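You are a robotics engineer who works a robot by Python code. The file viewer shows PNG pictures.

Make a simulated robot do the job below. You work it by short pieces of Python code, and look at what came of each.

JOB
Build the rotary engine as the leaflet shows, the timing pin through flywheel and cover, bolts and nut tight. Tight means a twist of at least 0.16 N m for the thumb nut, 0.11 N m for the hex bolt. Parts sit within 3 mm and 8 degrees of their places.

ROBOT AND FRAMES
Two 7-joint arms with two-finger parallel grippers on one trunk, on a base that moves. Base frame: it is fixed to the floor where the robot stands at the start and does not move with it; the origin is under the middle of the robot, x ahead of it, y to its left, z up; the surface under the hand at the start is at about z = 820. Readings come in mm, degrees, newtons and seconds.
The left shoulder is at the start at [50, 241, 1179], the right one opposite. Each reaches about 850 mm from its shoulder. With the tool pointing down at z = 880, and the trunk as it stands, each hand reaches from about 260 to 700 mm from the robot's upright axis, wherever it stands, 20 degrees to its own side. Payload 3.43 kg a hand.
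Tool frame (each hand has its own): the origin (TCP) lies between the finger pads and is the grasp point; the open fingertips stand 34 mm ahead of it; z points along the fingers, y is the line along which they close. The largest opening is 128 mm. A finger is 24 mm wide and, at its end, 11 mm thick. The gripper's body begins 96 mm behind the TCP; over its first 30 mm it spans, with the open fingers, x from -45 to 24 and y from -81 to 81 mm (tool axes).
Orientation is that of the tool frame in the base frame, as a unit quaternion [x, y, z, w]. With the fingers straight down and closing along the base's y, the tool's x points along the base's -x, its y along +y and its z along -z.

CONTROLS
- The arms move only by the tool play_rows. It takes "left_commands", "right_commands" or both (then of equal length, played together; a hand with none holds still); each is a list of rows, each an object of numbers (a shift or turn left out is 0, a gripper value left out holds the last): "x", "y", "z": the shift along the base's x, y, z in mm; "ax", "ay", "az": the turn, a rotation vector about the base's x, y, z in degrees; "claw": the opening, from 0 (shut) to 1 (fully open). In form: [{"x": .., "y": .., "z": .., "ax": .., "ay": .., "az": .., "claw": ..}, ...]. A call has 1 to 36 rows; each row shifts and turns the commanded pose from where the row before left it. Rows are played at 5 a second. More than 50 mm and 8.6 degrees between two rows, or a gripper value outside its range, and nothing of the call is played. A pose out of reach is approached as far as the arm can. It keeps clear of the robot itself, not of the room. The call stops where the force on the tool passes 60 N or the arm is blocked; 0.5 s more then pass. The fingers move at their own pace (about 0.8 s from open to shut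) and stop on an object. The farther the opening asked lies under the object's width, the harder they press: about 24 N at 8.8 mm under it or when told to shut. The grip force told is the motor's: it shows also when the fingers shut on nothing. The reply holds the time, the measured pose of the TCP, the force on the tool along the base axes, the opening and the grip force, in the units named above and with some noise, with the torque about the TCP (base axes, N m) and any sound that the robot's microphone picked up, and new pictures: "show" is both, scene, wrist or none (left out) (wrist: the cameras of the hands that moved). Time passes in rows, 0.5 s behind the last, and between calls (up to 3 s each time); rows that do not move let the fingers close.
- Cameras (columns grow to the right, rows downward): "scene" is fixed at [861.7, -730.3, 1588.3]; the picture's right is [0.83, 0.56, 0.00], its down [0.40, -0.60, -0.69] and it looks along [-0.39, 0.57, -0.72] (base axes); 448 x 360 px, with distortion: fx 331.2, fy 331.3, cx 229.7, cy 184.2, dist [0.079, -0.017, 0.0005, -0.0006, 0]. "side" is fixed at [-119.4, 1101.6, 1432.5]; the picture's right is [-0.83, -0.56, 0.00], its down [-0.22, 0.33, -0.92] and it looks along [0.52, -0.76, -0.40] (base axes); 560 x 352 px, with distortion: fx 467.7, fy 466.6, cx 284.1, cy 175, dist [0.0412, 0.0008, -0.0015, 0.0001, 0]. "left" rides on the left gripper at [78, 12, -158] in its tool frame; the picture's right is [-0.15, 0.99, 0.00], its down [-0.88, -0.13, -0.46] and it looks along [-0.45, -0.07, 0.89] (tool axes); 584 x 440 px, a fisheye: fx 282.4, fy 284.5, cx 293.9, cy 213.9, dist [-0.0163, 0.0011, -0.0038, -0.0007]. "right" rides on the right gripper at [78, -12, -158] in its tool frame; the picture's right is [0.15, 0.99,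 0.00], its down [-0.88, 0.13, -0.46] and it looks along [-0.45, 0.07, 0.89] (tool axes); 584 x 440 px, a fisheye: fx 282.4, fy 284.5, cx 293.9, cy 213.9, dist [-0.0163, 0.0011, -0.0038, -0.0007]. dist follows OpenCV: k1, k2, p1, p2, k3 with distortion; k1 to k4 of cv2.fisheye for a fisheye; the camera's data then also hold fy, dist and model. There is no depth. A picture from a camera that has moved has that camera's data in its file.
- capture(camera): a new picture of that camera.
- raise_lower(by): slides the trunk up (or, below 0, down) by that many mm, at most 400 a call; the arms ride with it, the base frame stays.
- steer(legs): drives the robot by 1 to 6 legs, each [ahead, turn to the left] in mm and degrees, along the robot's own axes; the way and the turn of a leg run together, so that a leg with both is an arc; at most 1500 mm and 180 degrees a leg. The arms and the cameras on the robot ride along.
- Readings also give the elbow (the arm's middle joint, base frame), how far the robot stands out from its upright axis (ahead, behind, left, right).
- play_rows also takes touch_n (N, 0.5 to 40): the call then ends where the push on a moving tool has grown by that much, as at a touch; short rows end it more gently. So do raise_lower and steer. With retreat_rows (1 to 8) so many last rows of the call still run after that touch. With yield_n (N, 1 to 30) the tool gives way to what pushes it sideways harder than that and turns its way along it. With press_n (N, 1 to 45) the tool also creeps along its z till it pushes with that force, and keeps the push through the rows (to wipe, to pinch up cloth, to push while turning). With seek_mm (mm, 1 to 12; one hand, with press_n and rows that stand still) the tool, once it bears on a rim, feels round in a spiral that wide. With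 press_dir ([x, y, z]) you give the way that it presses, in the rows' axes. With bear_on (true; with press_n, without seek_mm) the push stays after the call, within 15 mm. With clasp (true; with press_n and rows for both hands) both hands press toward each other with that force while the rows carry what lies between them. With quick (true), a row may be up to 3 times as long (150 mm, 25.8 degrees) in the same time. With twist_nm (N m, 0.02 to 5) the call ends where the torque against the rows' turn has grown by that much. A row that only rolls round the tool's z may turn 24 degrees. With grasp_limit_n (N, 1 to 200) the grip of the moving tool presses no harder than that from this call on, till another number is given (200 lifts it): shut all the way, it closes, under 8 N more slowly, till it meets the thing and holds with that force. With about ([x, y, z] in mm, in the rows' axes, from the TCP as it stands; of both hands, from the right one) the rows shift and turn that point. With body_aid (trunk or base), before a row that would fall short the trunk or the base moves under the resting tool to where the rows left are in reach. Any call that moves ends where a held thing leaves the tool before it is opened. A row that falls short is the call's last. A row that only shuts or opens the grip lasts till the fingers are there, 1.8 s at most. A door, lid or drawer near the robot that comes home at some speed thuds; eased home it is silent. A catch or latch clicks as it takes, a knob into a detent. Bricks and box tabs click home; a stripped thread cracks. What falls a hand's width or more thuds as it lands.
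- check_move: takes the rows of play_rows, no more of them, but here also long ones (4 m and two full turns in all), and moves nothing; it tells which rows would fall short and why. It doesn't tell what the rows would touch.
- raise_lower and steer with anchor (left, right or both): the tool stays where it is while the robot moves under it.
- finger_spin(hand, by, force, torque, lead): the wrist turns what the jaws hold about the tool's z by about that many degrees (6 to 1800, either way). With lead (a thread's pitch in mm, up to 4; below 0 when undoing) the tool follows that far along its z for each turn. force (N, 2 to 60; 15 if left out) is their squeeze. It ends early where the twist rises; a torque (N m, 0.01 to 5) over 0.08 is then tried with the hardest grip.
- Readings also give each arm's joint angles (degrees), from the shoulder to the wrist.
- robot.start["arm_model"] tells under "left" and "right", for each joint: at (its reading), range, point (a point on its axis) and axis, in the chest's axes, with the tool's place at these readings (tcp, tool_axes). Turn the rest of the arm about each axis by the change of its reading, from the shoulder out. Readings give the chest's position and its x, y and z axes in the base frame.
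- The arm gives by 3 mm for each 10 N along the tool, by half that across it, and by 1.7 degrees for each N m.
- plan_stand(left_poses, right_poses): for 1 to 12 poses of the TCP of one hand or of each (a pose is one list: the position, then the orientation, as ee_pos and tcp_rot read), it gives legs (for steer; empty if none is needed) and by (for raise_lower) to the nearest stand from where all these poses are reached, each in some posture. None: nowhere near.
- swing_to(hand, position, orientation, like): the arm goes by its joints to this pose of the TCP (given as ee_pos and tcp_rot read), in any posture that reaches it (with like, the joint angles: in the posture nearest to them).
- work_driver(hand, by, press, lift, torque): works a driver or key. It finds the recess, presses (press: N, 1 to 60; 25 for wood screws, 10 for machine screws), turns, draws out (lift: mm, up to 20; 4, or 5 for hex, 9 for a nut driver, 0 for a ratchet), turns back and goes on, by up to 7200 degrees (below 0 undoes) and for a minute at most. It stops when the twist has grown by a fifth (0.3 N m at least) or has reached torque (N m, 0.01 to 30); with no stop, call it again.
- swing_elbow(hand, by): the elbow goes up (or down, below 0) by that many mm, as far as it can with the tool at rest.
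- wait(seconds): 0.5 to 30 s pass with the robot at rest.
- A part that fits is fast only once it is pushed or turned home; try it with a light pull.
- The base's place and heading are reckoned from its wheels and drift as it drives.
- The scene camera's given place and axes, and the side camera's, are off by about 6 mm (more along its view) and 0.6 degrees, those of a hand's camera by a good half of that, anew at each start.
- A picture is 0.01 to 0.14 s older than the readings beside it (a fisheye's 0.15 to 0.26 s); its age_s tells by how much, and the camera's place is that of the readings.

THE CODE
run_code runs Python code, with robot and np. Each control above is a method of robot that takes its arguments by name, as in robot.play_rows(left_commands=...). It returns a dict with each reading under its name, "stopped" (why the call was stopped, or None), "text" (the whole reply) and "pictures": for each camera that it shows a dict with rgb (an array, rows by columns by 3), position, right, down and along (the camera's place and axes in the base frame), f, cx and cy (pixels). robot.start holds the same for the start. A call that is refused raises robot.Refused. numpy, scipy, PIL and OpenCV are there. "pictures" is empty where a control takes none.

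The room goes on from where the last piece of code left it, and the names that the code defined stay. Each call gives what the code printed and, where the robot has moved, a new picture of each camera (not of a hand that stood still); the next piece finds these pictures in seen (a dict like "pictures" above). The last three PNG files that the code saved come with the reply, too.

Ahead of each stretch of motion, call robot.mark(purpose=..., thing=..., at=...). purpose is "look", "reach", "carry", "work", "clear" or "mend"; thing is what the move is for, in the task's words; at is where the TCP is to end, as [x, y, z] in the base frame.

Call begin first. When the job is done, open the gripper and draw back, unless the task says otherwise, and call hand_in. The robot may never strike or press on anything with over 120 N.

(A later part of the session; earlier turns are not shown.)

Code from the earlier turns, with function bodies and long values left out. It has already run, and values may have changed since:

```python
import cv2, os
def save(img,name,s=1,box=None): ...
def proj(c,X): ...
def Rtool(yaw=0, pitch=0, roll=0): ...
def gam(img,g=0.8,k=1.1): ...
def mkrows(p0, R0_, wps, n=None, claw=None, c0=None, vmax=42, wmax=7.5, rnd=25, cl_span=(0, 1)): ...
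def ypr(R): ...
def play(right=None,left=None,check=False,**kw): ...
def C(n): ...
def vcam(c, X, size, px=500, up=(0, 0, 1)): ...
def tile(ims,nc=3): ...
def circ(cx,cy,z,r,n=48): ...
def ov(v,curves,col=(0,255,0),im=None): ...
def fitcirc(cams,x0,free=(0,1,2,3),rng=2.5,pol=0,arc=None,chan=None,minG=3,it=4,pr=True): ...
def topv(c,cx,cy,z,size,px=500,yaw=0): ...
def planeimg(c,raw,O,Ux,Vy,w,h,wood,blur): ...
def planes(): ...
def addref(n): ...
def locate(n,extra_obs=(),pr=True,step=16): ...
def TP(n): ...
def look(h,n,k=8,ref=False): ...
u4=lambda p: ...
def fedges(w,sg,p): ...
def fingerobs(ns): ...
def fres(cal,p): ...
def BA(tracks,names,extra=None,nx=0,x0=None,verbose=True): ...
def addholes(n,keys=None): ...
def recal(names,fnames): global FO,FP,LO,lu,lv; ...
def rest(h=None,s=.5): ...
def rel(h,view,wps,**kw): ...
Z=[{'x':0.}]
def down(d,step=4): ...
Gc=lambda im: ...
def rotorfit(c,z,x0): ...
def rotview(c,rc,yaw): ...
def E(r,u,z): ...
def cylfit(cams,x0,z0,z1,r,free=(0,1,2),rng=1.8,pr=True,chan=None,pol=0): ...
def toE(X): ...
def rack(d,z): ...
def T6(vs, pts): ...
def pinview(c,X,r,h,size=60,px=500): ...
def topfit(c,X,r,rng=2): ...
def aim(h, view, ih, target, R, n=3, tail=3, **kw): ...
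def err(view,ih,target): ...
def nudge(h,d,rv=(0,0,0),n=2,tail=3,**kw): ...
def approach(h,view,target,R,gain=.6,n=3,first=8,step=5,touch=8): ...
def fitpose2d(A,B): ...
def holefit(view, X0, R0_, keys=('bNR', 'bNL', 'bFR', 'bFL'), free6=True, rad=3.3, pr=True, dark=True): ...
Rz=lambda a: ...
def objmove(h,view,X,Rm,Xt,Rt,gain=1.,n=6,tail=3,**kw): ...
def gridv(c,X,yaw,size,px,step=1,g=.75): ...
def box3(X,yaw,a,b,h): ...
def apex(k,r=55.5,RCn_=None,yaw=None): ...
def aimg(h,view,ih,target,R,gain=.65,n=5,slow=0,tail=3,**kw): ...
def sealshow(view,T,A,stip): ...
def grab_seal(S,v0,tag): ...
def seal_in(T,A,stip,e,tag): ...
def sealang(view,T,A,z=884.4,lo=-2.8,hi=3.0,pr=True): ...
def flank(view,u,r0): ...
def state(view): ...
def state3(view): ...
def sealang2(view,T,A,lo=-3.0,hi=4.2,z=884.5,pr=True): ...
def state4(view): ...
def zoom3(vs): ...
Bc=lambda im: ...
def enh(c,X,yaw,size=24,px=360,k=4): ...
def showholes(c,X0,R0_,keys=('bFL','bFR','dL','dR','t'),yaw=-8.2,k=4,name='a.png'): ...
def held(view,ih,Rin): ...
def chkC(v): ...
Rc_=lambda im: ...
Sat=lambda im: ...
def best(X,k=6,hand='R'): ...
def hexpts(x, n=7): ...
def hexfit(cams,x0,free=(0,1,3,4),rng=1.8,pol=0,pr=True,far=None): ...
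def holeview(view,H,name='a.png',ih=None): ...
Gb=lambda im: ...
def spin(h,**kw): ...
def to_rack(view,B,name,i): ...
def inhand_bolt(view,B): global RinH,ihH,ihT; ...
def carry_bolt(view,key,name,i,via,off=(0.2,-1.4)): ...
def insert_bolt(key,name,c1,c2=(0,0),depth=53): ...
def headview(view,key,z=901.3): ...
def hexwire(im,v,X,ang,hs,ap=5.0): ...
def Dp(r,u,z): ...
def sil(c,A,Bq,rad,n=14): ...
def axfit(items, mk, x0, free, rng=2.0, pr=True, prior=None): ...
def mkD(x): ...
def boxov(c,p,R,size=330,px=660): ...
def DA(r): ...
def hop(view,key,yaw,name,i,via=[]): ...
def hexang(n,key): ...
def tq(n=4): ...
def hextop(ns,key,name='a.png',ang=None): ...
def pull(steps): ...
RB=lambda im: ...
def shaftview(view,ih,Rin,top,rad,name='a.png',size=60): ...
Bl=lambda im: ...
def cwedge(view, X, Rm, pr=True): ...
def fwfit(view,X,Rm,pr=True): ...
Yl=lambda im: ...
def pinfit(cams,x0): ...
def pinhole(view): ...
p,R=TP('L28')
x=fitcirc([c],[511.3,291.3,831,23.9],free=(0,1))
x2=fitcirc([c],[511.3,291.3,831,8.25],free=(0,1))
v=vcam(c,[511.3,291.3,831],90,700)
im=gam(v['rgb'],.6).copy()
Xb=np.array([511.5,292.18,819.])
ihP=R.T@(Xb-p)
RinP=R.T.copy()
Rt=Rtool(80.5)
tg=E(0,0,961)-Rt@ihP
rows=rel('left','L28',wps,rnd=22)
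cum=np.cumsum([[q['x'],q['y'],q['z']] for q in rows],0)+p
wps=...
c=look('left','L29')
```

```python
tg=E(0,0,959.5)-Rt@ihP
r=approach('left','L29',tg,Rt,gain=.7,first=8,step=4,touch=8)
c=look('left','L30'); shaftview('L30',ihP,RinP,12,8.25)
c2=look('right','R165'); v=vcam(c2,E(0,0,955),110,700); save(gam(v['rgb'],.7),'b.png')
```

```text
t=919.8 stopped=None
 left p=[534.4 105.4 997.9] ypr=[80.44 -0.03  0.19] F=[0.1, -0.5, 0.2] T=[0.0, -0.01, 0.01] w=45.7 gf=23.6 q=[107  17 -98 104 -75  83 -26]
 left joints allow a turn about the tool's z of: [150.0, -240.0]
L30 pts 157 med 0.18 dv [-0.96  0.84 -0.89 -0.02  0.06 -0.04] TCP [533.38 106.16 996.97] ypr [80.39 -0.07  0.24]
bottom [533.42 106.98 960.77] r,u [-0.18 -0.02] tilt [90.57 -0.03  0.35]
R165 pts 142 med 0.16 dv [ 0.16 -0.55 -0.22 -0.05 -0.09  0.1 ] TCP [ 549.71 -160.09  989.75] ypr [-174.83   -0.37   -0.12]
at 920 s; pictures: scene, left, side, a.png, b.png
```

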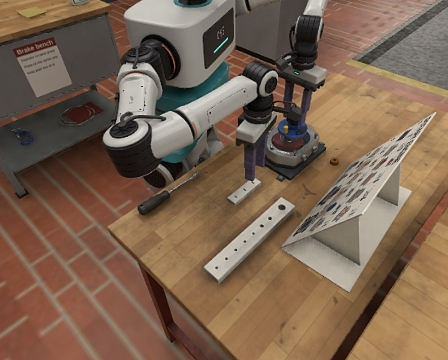

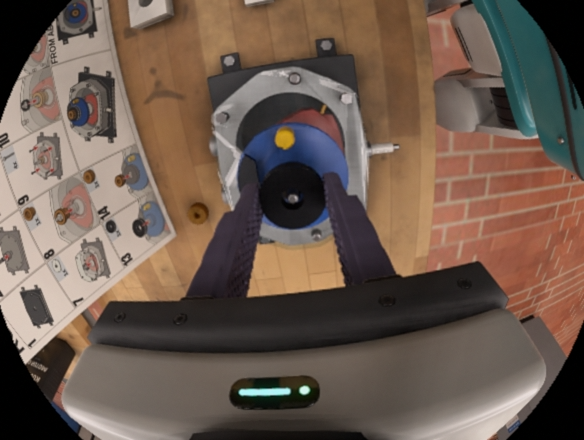

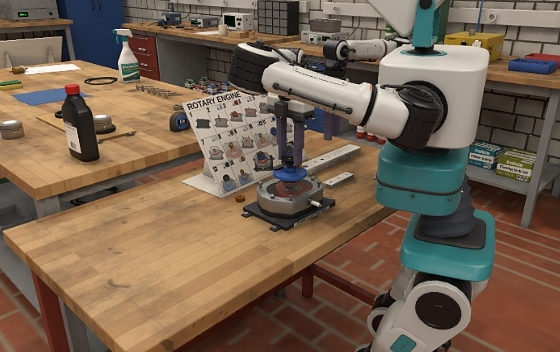

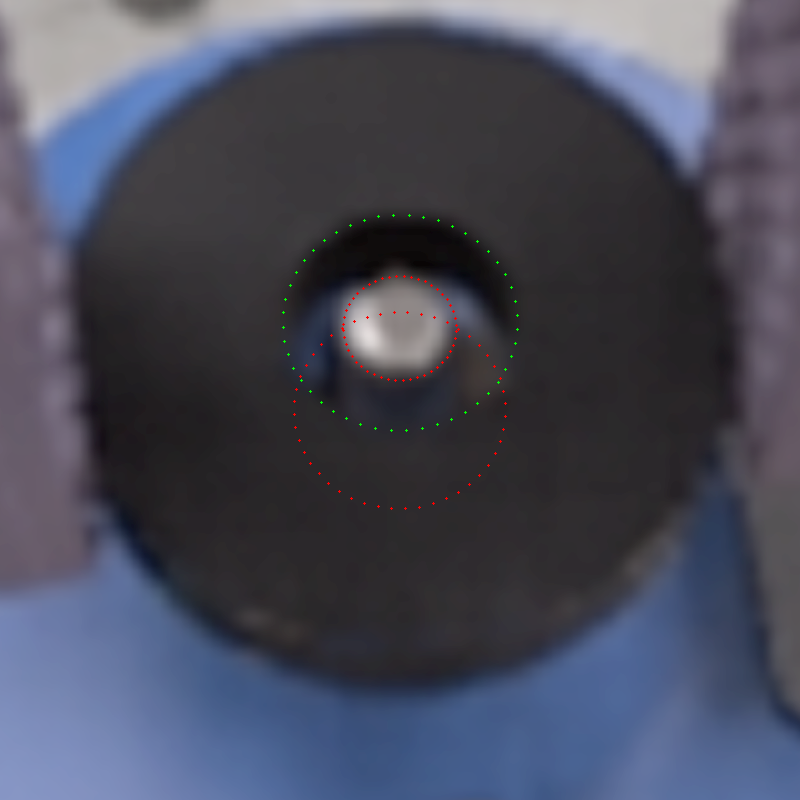

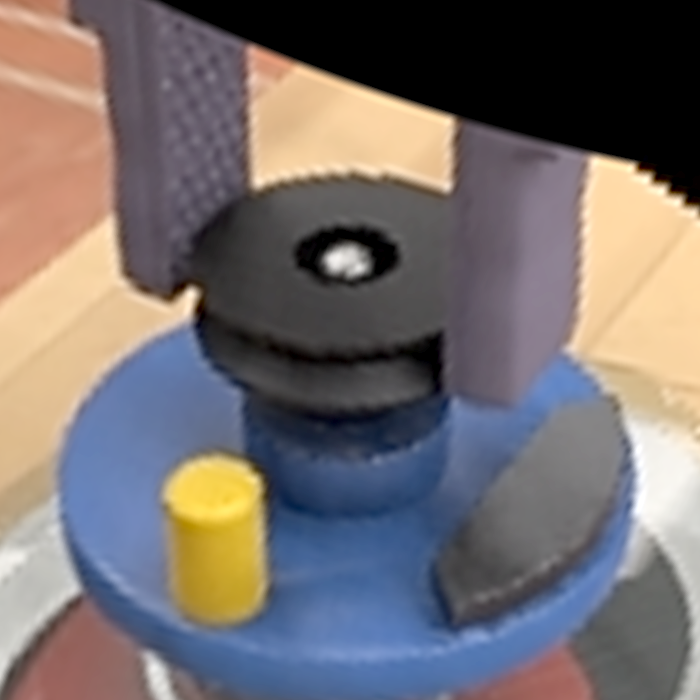

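```python
r=play(left=down(18,3)+Z*2,touch_n=8)
c=look('left','L31'); shaftview('L31',ihP,RinP,12,8.25)
c2=look('right','R166'); v=vcam(c2,E(0,0,955),110,700); im=gam(v['rgb'],.7).copy()
for XX in (circ(*E(0,0,958.3),23.9),circ(*E(0,0,946.3),23.9),circ(*E(0,0,972),4)):
    for u in proj(v,XX): cv2.circle(im,(int(round(u[0])),int(round(u[1]))),1,(0,255,0),-1)
save(im,'b.png')
```

```text
t=921.8 stopped=stopped in row 8 (left hand): the force on the tool changed by as much as was asked; the commanded pose now lies on the row's line, as far along as the tool got
 left p=[533.9 105.4 981.9] ypr=[80.46  0.04  0.19] F=[0.3, 0.9, 1.1] T=[0.01, 0.02, 0.02] w=45.7 gf=23.8 q=[ 105   16 -100  104  -77   82  -25]
 left joints allow a turn about the tool's z of: [140.0, -240.0] | stopped in row 8 (left hand): the force on the tool changed by as much as was asked; the commanded pose now lies on the row's line, as far along as the tool got
L31 pts 139 med 0.16 dv [-0.53  0.7   0.66 -0.03  0.05 -0.03] TCP [533.31 106.03 982.52] ypr [80.43  0.01  0.24]
bottom [533.35 106.9  946.32] r,u [-0.09 -0.07] tilt [90.61 -0.1   0.33]
R166 pts 144 med 0.15 dv [ 0.48 -0.5  -0.52 -0.05 -0.04  0.1 ] TCP [ 549.8  -160.12  989.41] ypr [-174.83   -0.33   -0.13]
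at 922 s; pictures: scene, left, side, a.png, b.png
```

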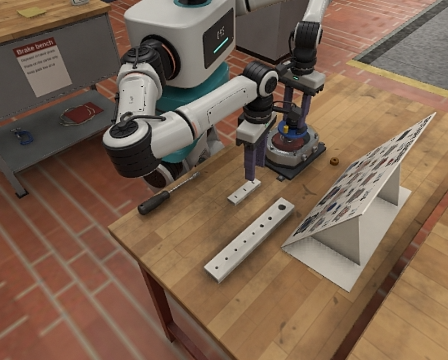

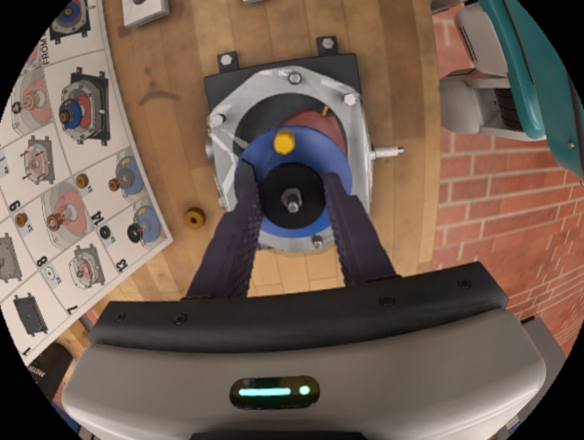

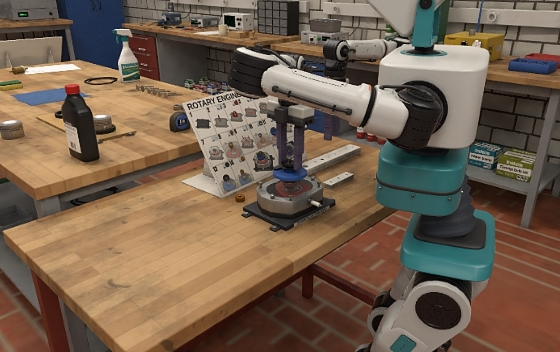

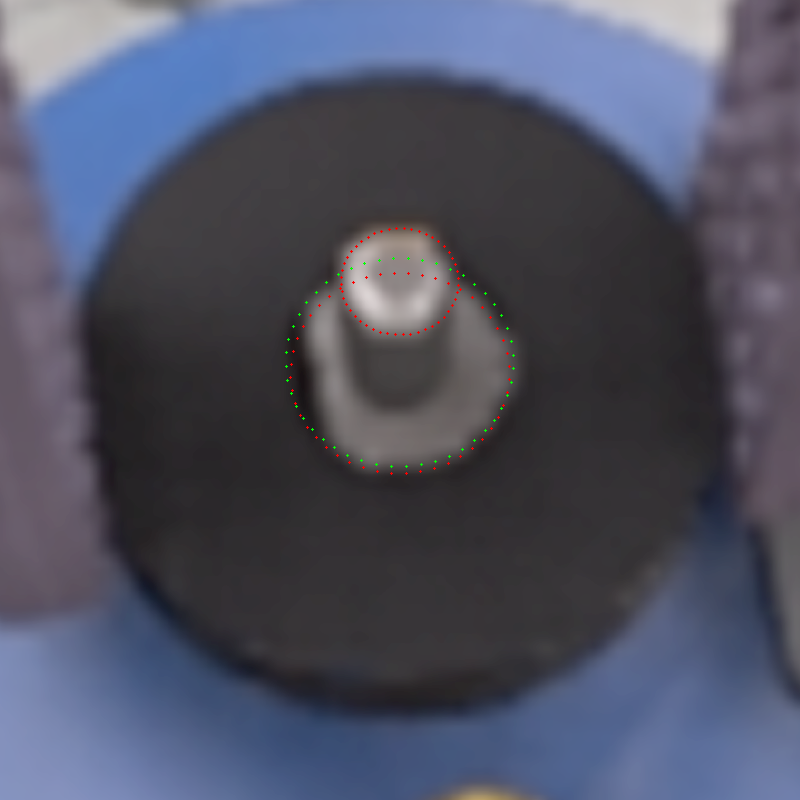

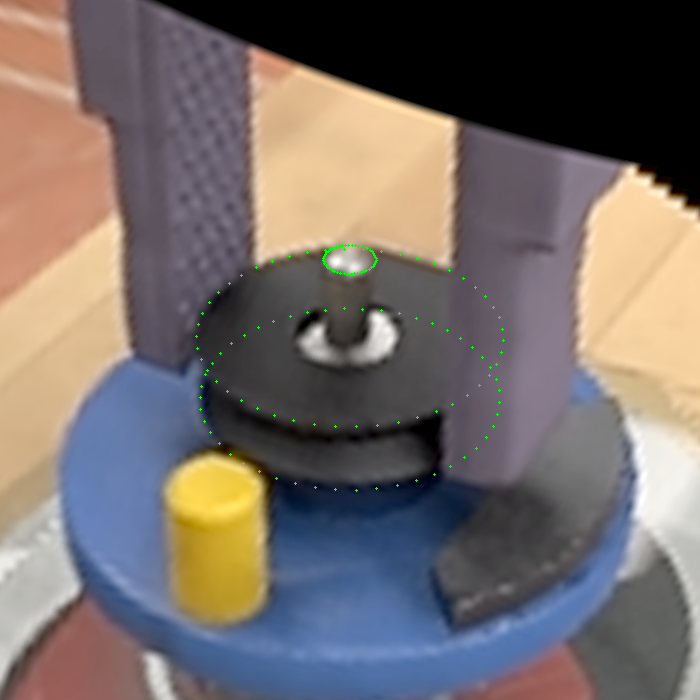

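```python
names=['R144','R125','R145','R108','R106','R102','L12','L11','L29','L30','L31']
cams=[C(n) for n in names]
xh=fitcirc(cams,[681.2,147.3,833,4.6],free=(0,1,2,3),rng=2)
xl=fitcirc([C(n) for n in ['L12','L11','L29','L30','L31']],xh,free=(0,1,2,3),rng=2)
xo=fitcirc(cams,[xh[0],xh[1],xh[2],13.8],free=(0,1,3),rng=2,arc=(-1,0.1))
ims=[]
for n in ['R108','L12','L29','L31','R164','L22']:
    v=vcam(C(n),xh[:3]-[0,0,6],60,330); im=gam(v['rgb'],.75).copy(); cv2.putText(im,n,(5,18),0,.6,(255,0,0),1)
    for XX in (circ(*xh),circ(*xo),circ(xo[0],xo[1],819,xo[3])):
        for u in proj(v,XX): cv2.circle(im,(int(round(u[0])),int(round(u[1]))),0,(0,255,0),-1)
    ims.append(im)
save(tile(ims,3),'a.png')
im=gam(topv(C('L29'),681,147,822,240,720),.7).copy()
def tp(X): return (int(round(359.5-(X[1]-147)*3)),int(round(359.5-(X[0]-681)*3)))
for yaw,col in ((80.5,(255,0,0)),(35,(0,255,0))):
    Rr=Rtool(yaw)
    for s in(1,-1):
        P=[xh[:3]+Rr@[a,s*b,0] for a,b in((-12,21),(12,21),(12,33),(-12,33))]
        cv2.polylines(im,[np.array([tp(X) for X in P])],True,col,1)
save(im,'b.png')
```

```text
circle [680.86 147.09 833.33   4.76] n 803 med 0.11
circle [680.98 147.13 833.02   4.57] n 365 med 0.19
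circle [680.91 146.99 833.33  13.09] n 336 med 0.1
at 922 s; pictures: a.png, b.png
```

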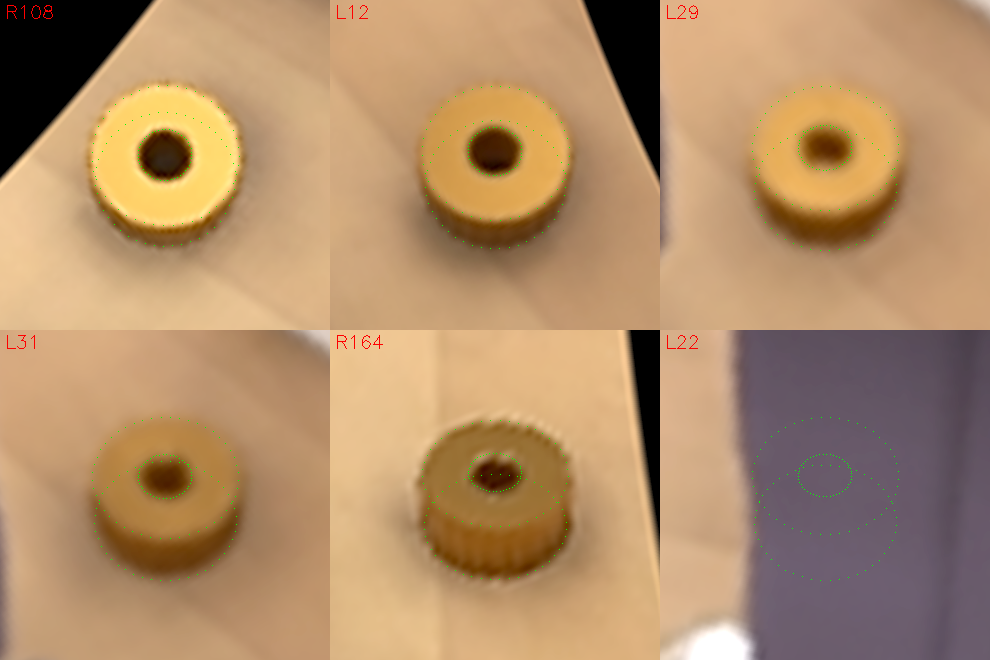

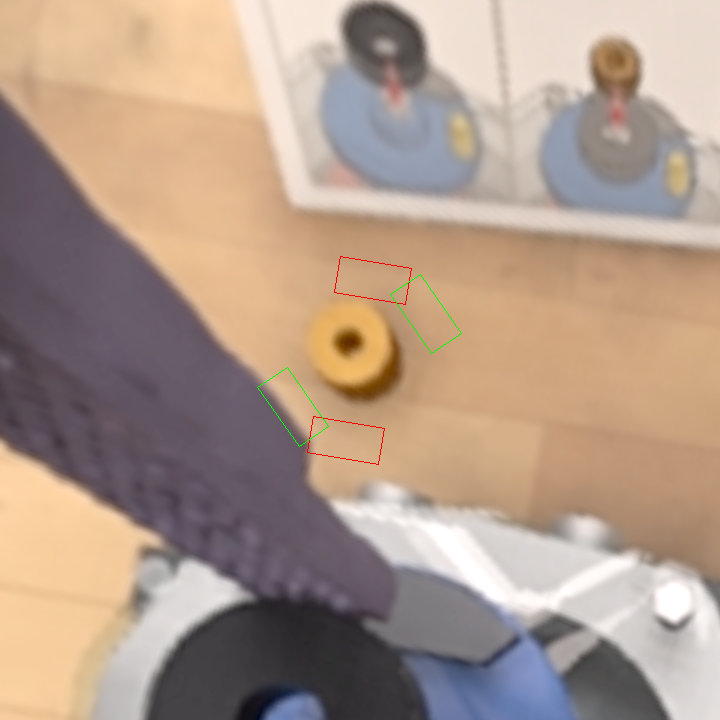

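```python
NU=np.array([680.95,147.1,833.2])
p,R=TP('L31')
Rn=Rtool(72)
rows0=[dict(claw=60/128),dict(z=6.,claw=60/128)]
p1=p+[0,0,6]
rows1=mkrows(p1,R,[(np.array([p[0],p[1],1028]),R),(np.array([p[0]+70,p[1]+22,1028]),Rtool(77)),(np.array([NU[0],NU[1],985]),Rn),(np.array([NU[0],NU[1],884]),Rn)],rnd=20,claw=42,c0=60,cl_span=(.4,.8),vmax=36)
cum=np.cumsum([[q['x'],q['y'],q['z']] for q in rows1],0)+p1; print(cum.round(0))
t=robot.check_move(left_commands=rows0+rows1)['text']; print(t)
if 'every row is in reach' in t:
    robot.mark(purpose='clear',thing='pulley',at=[float(p[0]),float(p[1]),1028.])
    r=play(left=rows0[:1])
    robot.mark(purpose='reach',thing='thumb nut',at=[float(NU[0]),float(NU[1]),857.5])
    r=play(left=rows0[1:]+rows1+Z*3)
    c=look('left','L32'); p,R=TP('L32'); print(p,ypr(R))
    x=fitcirc([c],[*NU,4.6],free=(0,1,3))
    v=vcam(c,NU,110,700); im=gam(v['rgb'],.7).copy()
    for XX in (circ(*x),circ(*x[:3],13.5)):
        for u in proj(v,XX): cv2.circle(im,(int(round(u[0])),int(round(u[1]))),1,(0,255,0),-1)
    save(im,'a.png')
```

```text
[[ 533.  106.  997.]
 [ 535.  107. 1021.]
 [ 561.  115. 1028.]
 [ 593.  125. 1028.]
 [ 623.  133. 1017.]
 [ 652.  140. 1001.]
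 [ 678.  146.  983.]
 [ 681.  147.  951.]
 [ 681.  147.  917.]
 [ 681.  147.  892.]
 [ 681.  147.  884.]]
every row is in reach
t=922.6 stopped=None
 left p=[533.9 105.4 981.9] ypr=[80.46  0.05  0.21] F=[-0.8, -0.9, 0.1] T=[-0.02, -0.03, 0.01] w=59.8 gf=0.1 q=[ 105   16 -100  104  -77   82  -25]
 left joints allow a turn about the tool's z of: [140.0, -240.0]
t=925.7 stopped=None
 left p=[680.3 150.4 882.7] ypr=[71.89 -0.2  -0.22] F=[-0.2, 0.0, -0.7] T=[-0.03, -0.02, -0.04] w=41.6 gf=0.0 q=[  92    8 -105   66  -82   77  -62]
 left joints allow a turn about the tool's z of: [110.0, -250.0]
L32 pts 65 med 0.27 dv [ 0.28 -0.92  0.63  0.01 -0.05 -0.06] TCP [680.82 149.41 883.35] ypr [71.83 -0.18 -0.27]
[680.824 149.41  883.35 ] [71.832 -0.179 -0.27 ]
circle [680.76 146.66 833.2    4.26] n 69 med 0.13
at 926 s; pictures: scene, left, side, a.png
```

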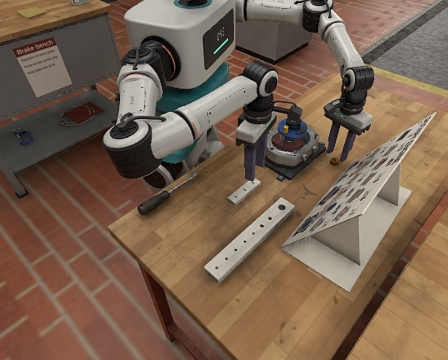

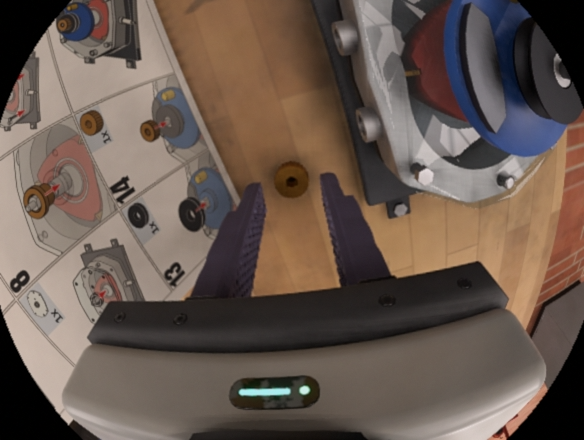

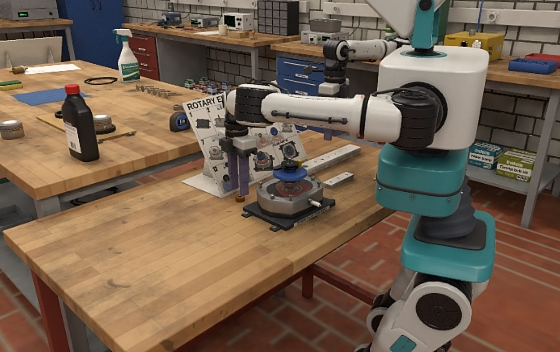

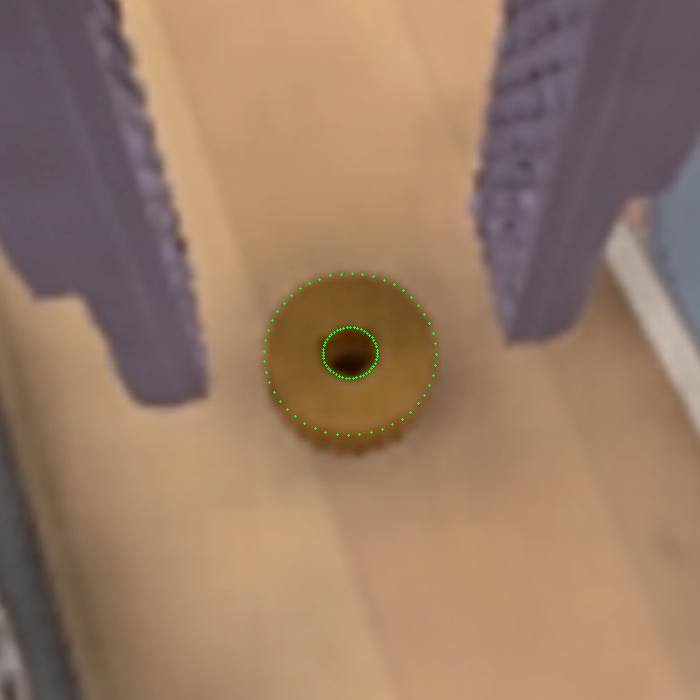

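```python
NU=np.array([680.8,146.8,833.2])
r=approach('left','L32',[NU[0],NU[1],857.3],Rn,gain=.7,first=12,step=5,touch=8)
c=look('left','L33'); p,R=TP('L33'); print(p,ypr(R))
x=fitcirc([c],[*NU,4.4],free=(0,1,3)); print(R.T@(x[:3]-p))
```

```text
t=927.5 stopped=None
 left p=[682.  145.1 855.9] ypr=[71.84  0.19  0.29] F=[0.3, 0.1, 0.2] T=[0.0, 0.0, -0.02] w=41.6 gf=0.0 q=[  89    6 -106   63  -84   76  -63]
 left joints allow a turn about the tool's z of: [110.0, -240.0]
L33 pts 33 med 0.27 dv [ 0.12  0.12  1.09 -0.06 -0.05  0.02] TCP [682.2  145.07 856.96] ypr [71.86  0.15  0.23]
[682.201 145.066 856.957] [71.862  0.152  0.227]
circle [680.83 146.74 833.2    4.11] n 73 med 0.1
[-1.099  1.727 23.767]
at 928 s; pictures: scene, left, side
```

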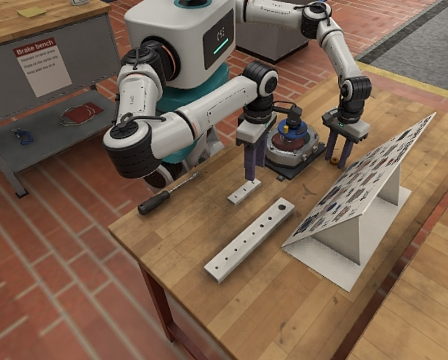

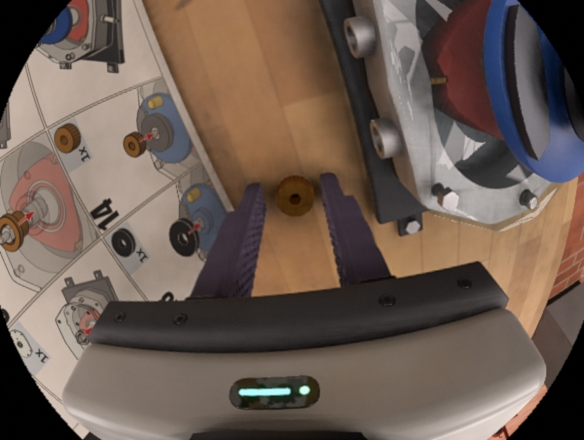

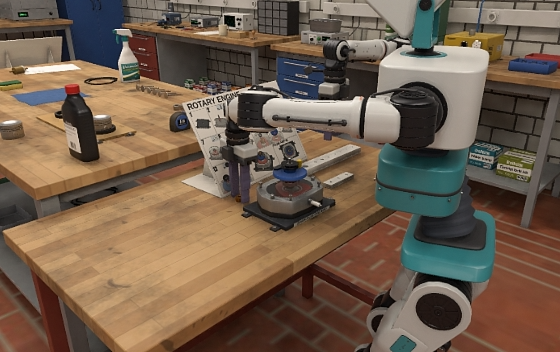

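```python
r=play(left=[dict(x=-.5,y=.4,claw=35/128)]+[dict(claw=0.)]+Z*3)
c=look('left','L34'); p,R=TP('L34'); print(p,ypr(R))
x=fitcirc([c],[*NU,4.2],free=(0,1,3)); print(R.T@(x[:3]-p))
xo=fitcirc([c],[*x[:3],13.3],free=(0,1,3),arc=(-1,-.2))
v=vcam(c,NU,70,700); im=gam(v['rgb'],.6).copy()
for XX in (circ(*x),circ(*x[:3],13.5),circ(x[0],x[1],819,13.5)):
    for u in proj(v,XX): cv2.circle(im,(int(round(u[0])),int(round(u[1]))),1,(0,255,0),-1)
save(im,'a.png')
```

```text
t=929.3 stopped=None
 left p=[681.8 146.4 857.6] ypr=[71.89  0.18  0.07] F=[0.9, 0.7, 0.8] T=[-0.03, -0.02, 0.0] w=26.6 gf=24.0 q=[  89    6 -106   63  -84   76  -63]
 left joints allow a turn about the tool's z of: [110.0, -240.0]
L34 pts 38 med 0.29 dv [ 0.01 -0.54 -0.54  0.02  0.07 -0.05] TCP [681.65 145.9  857.07] ypr [71.84  0.18  0.14]
[681.654 145.9   857.073] [71.843  0.179  0.144]
circle [681.56 146.87 833.2    4.32] n 73 med 0.18
[-0.82   0.337 23.877]
circle [682.   147.15 833.2   12.98] n 30 med 0.1
at 929 s; pictures: scene, left, side, a.png
```

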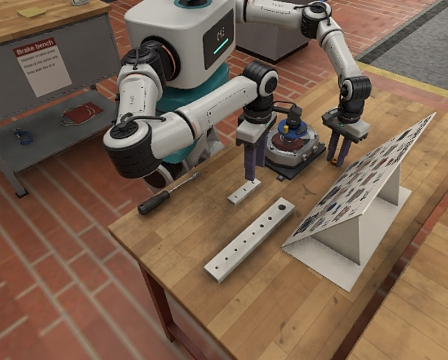

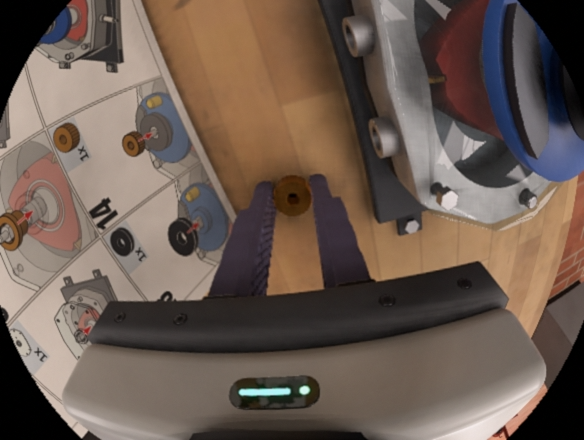

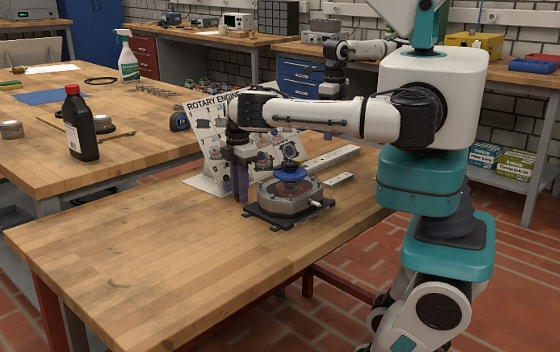

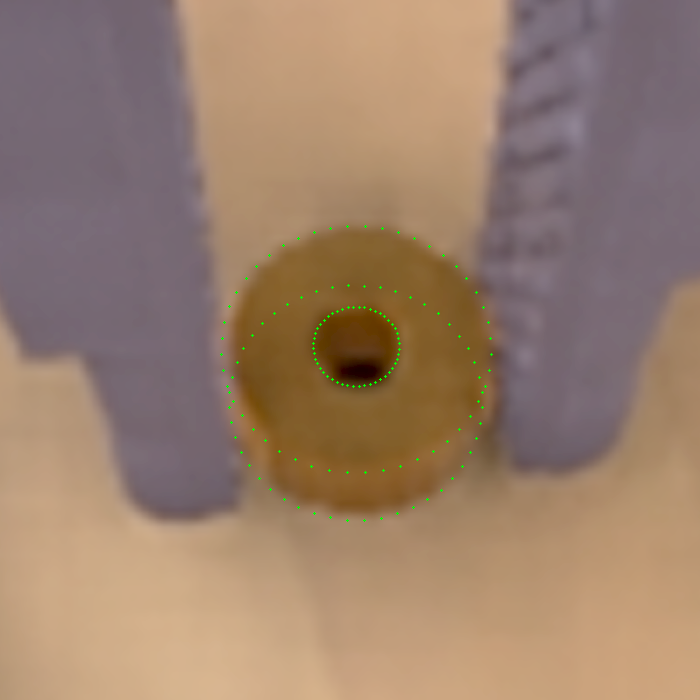

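```python
ihN=R.T@(np.array([681.65,146.95,819.])-p); RinN=R.T.copy(); print(ihN)
Rt=Rtool(80.5)
tg=E(0,0,983)-Rt@ihN; print(tg)
robot.mark(purpose='carry',thing='thumb nut',at=[float(tg[0]),float(tg[1]),1008.])
wps=[(p+[0,0,120],R),(np.array([p[0]-60,p[1]-16,1042]),Rtool(76)),(np.array([tg[0],tg[1],1042]),Rt),(tg,Rt)]
rows=rel('left','L34',wps,rnd=20,vmax=34)
cum=np.cumsum([[q['x'],q['y'],q['z']] for q in rows],0)+p; print(cum.round(0))
r=play(left=rows+Z*3,check=True)
c=look('left','L35'); shaftview('L35',ihN,RinN,14.2,4.3,size=50)
c2=look('right','R167'); v=vcam(c2,E(0,0,970),80,700); im=gam(v['rgb'],.7).copy()
X,Rm=held('L35',ihN,RinN)
for XX in (circ(*X,13.5),circ(X[0],X[1],X[2]+14.2,13.5),circ(*E(0,0,972),4)):
    for u in proj(v,XX): cv2.circle(im,(int(round(u[0])),int(round(u[1]))),1,(0,255,0),-1)
save(im,'b.png')
```

```text
[-0.877  0.236 38.077]
[ 533.498  105.896 1021.077]
[[ 682.  146.  866.]
 [ 682.  146.  890.]
 [ 682.  146.  922.]
 [ 682.  146.  955.]
 [ 675.  144.  984.]
 [ 654.  138. 1007.]
 [ 632.  133. 1030.]
 [ 606.  126. 1042.]
 [ 575.  117. 1042.]
 [ 544.  109. 1041.]
 [ 534.  106. 1028.]
 [ 533.  106. 1021.]]
t=932.4 stopped=None
 left p=[ 532.6  106.2 1021.1] ypr=[80.58 -0.22 -0.11] F=[0.2, 0.1, -0.5] T=[-0.01, -0.02, -0.01] w=26.6 gf=23.9 q=[109  17 -96 103 -73  85 -26]
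 left joints allow a turn about the tool's z of: [150.0, -240.0]
L35 pts 182 med 0.16 dv [ 0.26 -0.13  0.53 -0.05  0.05  0.11] TCP [ 532.55  105.99 1021.56] ypr [80.69 -0.28 -0.07]
bottom [532.47 106.71 983.48] r,u [ 0.25 -0.91] tilt [ 8.85 -0.06 -0.5 ]
R167 pts 142 med 0.15 dv [ 0.23 -0.65 -0.18 -0.05 -0.06  0.09] TCP [ 549.73 -160.15  989.82] ypr [-174.85   -0.36   -0.13]
at 932 s; pictures: scene, left, side, a.png, b.png
```

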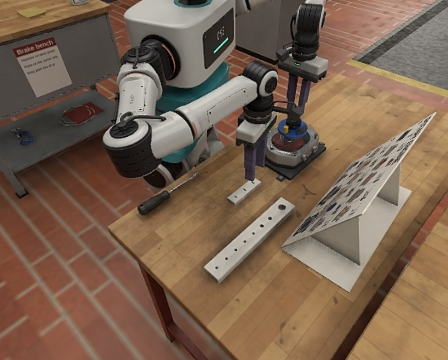

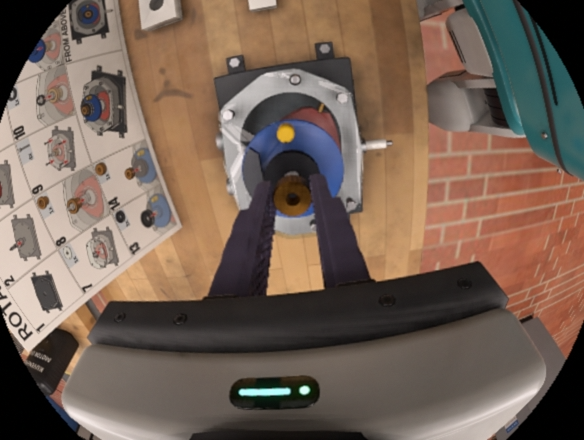

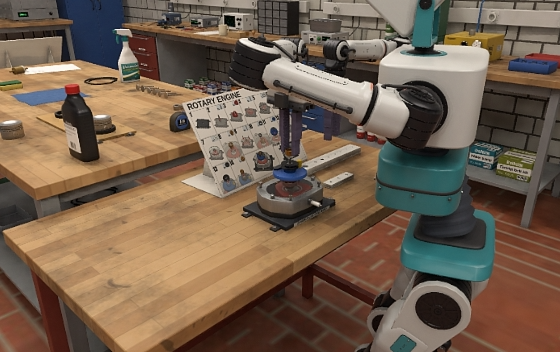

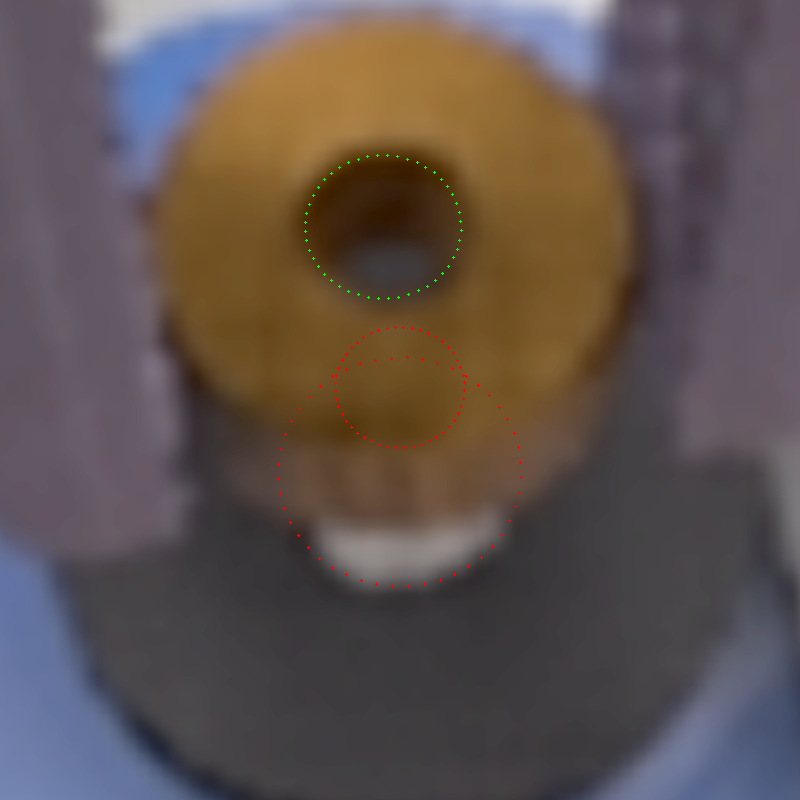

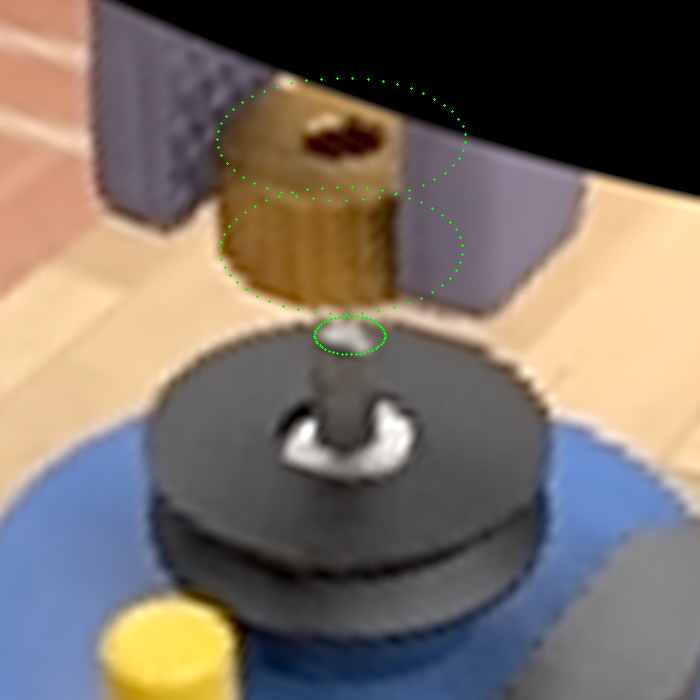

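```python
tg=E(0,-.1,974.5)-Rt@ihN
r=approach('left','L35',tg,Rt,gain=.6,first=6,step=3,touch=6)
c=look('left','L36'); shaftview('L36',ihN,RinN,14.2,4.3,size=50)
def side(nL,nR):
    c2=look('right',nR); v=vcam(c2,E(0,0,968),70,700); im=gam(v['rgb'],.7).copy()
    X,Rm=held(nL,ihN,RinN)
    for XX in (circ(*X,13.5),circ(X[0],X[1],X[2]+14.2,13.5),circ(*E(0,0,972),4)):
        for u in proj(v,XX): cv2.circle(im,(int(round(u[0])),int(round(u[1]))),1,(0,255,0),-1)
    save(im,'b.png')
side('L36','R168')
```

```text
t=933.8 stopped=None
 left p=[ 534.6  106.  1012.3] ypr=[80.56  0.08  0.17] F=[0.2, -0.5, -0.1] T=[0.01, 0.03, -0.01] w=26.6 gf=24.1 q=[108  17 -97 103 -74  85 -26]
 left joints allow a turn about the tool's z of: [150.0, -240.0]
L36 pts 175 med 0.17 dv [-0.18  0.36  0.41  0.02  0.09  0.08] TCP [ 534.02  106.39 1012.67] ypr [80.65  0.08  0.27]
bottom [533.77 107.38 974.59] r,u [-0.63  0.26] tilt [ 8.8   0.15 -0.06]
R168 pts 140 med 0.15 dv [ 0.23 -0.52 -0.13 -0.06 -0.07  0.1 ] TCP [ 549.73 -160.07  989.77] ypr [-174.83   -0.35   -0.12]
at 934 s; pictures: scene, left, side, a.png, b.png
```

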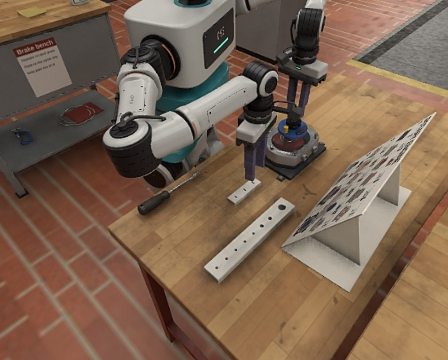

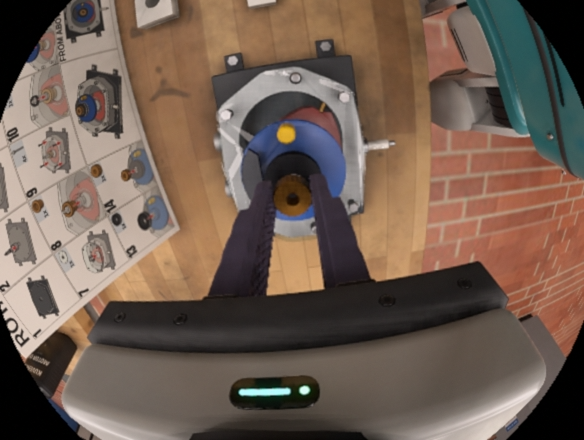

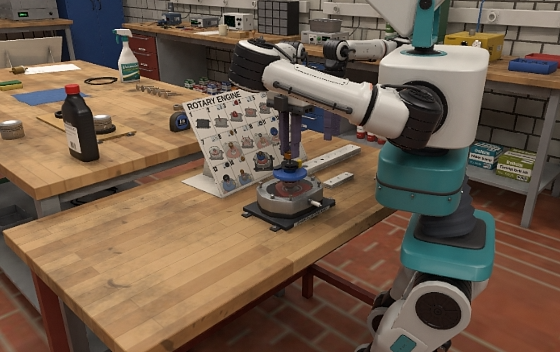

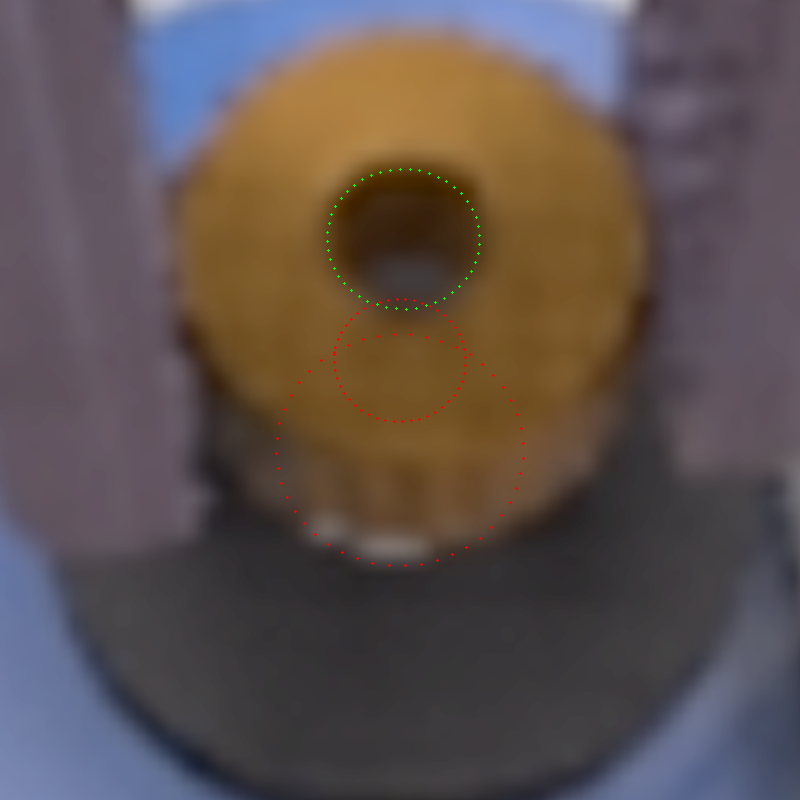

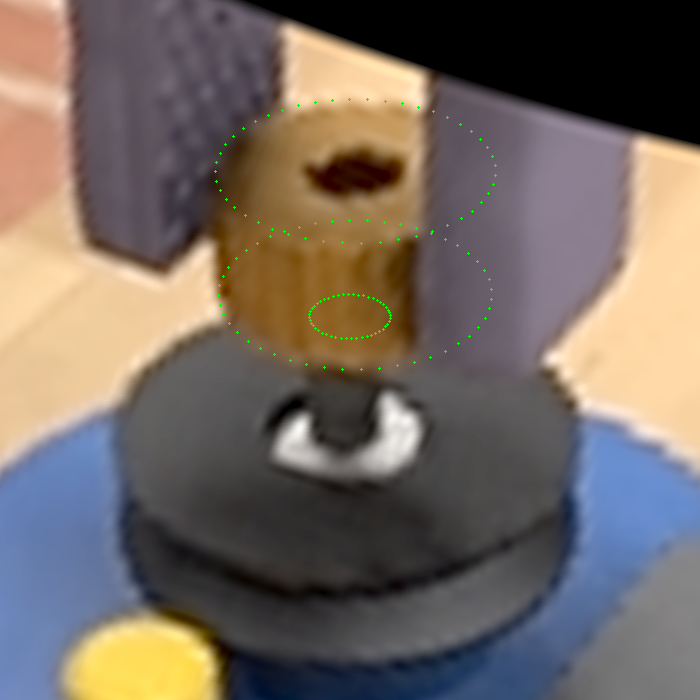

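```python
r=play(left=[dict(x=-.2,y=-.15,z=-1.5)]+down(13,2)+Z*2,touch_n=6)
c=look('left','L37'); shaftview('L37',ihN,RinN,14.2,4.3,size=50); side('L37','R169')
```

```text
t=936.1 stopped=stopped in row 9 (left hand): the force on the tool changed by as much as was asked; the commanded pose now lies on the row's line, as far along as the tool got
 left p=[ 533.6  105.3 1001.1] ypr=[80.65  0.14  0.16] F=[-1.3, 1.0, -0.9] T=[0.0, 0.04, -0.01] w=26.6 gf=24.0 q=[107  16 -98 103 -75  84 -26]
 left joints allow a turn about the tool's z of: [140.0, -240.0] | stopped in row 9 (left hand): the force on the tool changed by as much as was asked; the commanded pose now lies on the row's line, as far along as the tool got
L37 pts 159 med 0.16 dv [-0.13  0.66  0.88 -0.02  0.11  0.01] TCP [ 533.17  105.85 1001.86] ypr [80.66  0.1   0.26]
bottom [532.92 106.85 963.78] r,u [ 0.03 -0.49] tilt [ 8.81  0.14 -0.04]
R169 pts 140 med 0.15 dv [ 0.58 -0.35 -0.59 -0.06 -0.04  0.1 ] TCP [ 549.81 -160.01  989.45] ypr [-174.83   -0.33   -0.12]
at 936 s; pictures: scene, left, side, a.png, b.png
```

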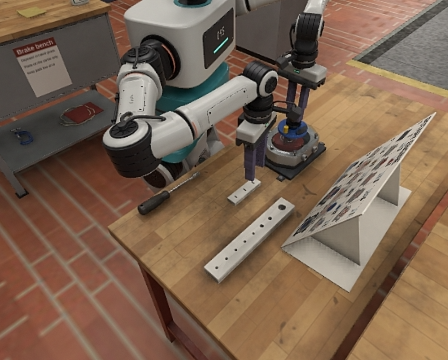

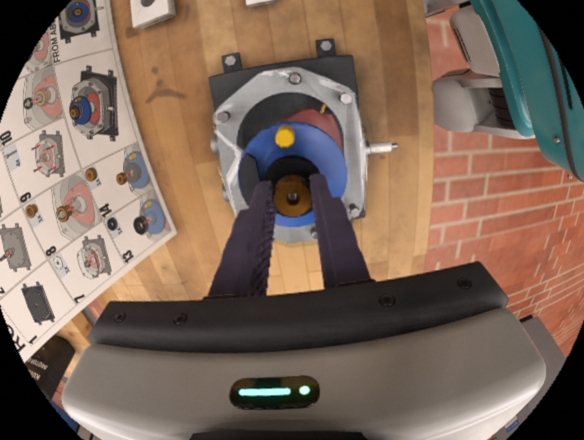

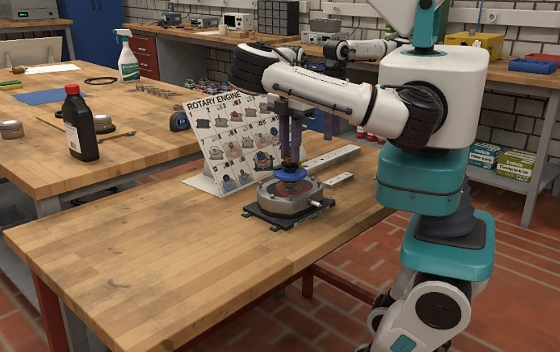

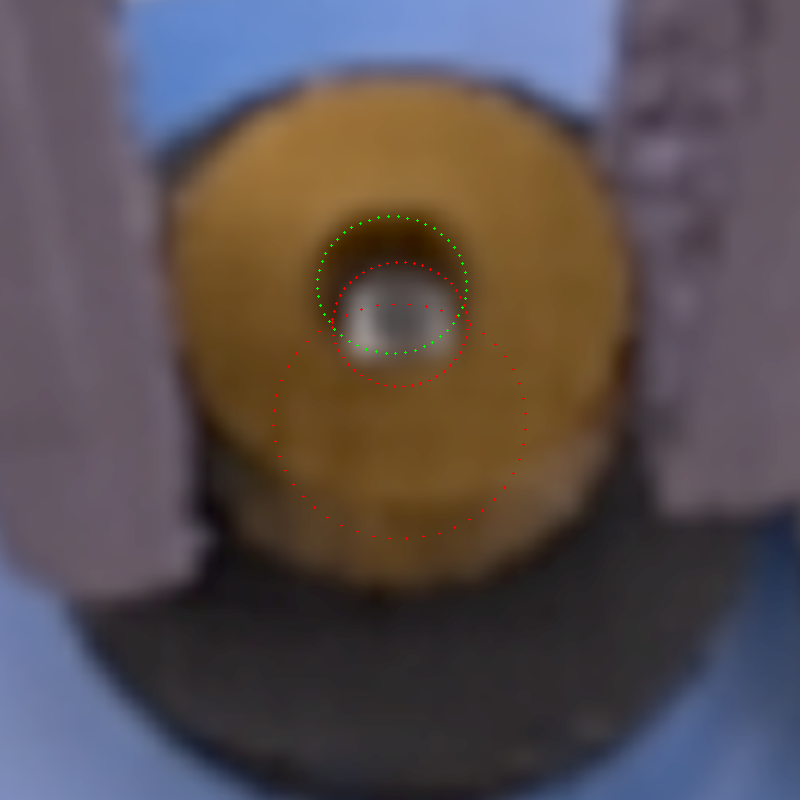

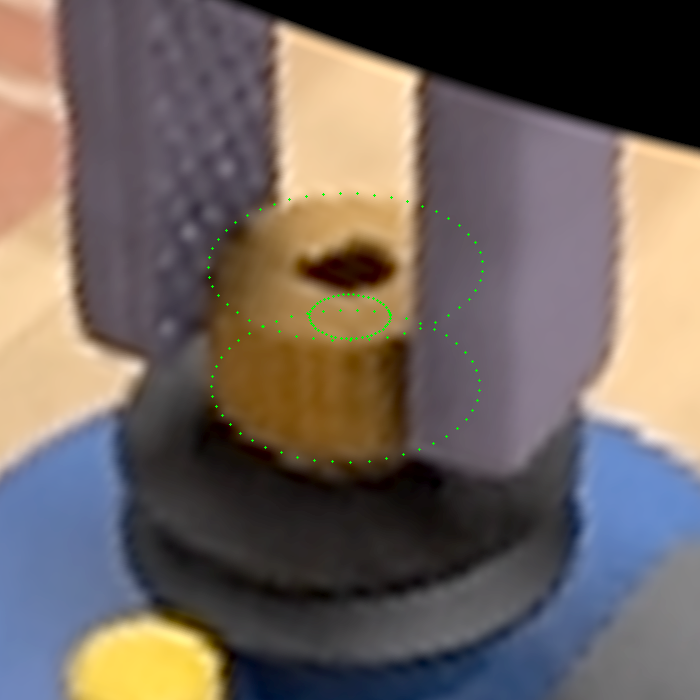

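```python
robot.mark(purpose='work',thing='thumb nut',at=[533.4,106.8,996.5])
r=spin('left',by=1080,lead=1.25,force=20,torque=0.25)
c=look('left','L38'); p,R=TP('L38'); print(p,ypr(R))
def nutz(nR,z0,name='b.png'):
    c2=look('right',nR); v=vcam(c2,E(0,0,966),70,700); im=gam(v['rgb'],.7).copy()
    x=fitcirc([c2],[*E(-0.0,-.3,z0+14.2),4.5],free=(2,3),rng=2)
    for XX in (circ(*E(0,-.3,z0),13.5),circ(*E(0,-.3,z0+14.2),13.5),circ(*E(0,-.3,z0+14.2),4.4)):
        for u in proj(v,XX): cv2.circle(im,(int(round(u[0])),int(round(u[1]))),1,(0,255,0),-1)
    save(im,name)
nutz('R170',960)
v=vcam(c,E(0,0,970),70,700); save(gam(v['rgb'],.7),'a.png')
```

```text
t: 1002.0
left_ee_pos: [532.8, 105.4, 998.0]
left_tcp_rot: [-0.643, 0.766, 0.005, -0.002]
left_wrist_force: [0.4, 0.5, 0.2]
left_mean force: [0.0, 0.2, -0.03]
left_wrist_torque: [0.01, 0.02, 0.01]
left_grip_width: 41.9
left_grasp_force: 0.0
left_joint angles: [90.6, 16.2, -81.0, 103.3, -86.9, 99.2, -23.9]
left_elbow: [441.7, 385.7, 1185.6]
stops so far: 2, the hardest at 83 N
fingers rolled: 1080.0
strokes: 8
L38 pts 150 med 0.18 dv [ 0.54  0.45 -0.67 -0.02  0.1   0.1 ] TCP [532.97 106.31 996.68] ypr [79.91  0.19  0.56]
[532.969 106.309 996.683] [79.91   0.187  0.556]
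R170 pts 138 med 0.16 dv [ 0.17 -0.57 -0.05 -0.05 -0.08  0.09] TCP [ 549.69 -160.09  989.83] ypr [-174.84   -0.37   -0.13]
circle [533.11 106.85 973.57   4.1 ] n 62 med 0.11
at 1002 s; pictures: scene, left, side, b.png, a.png
```

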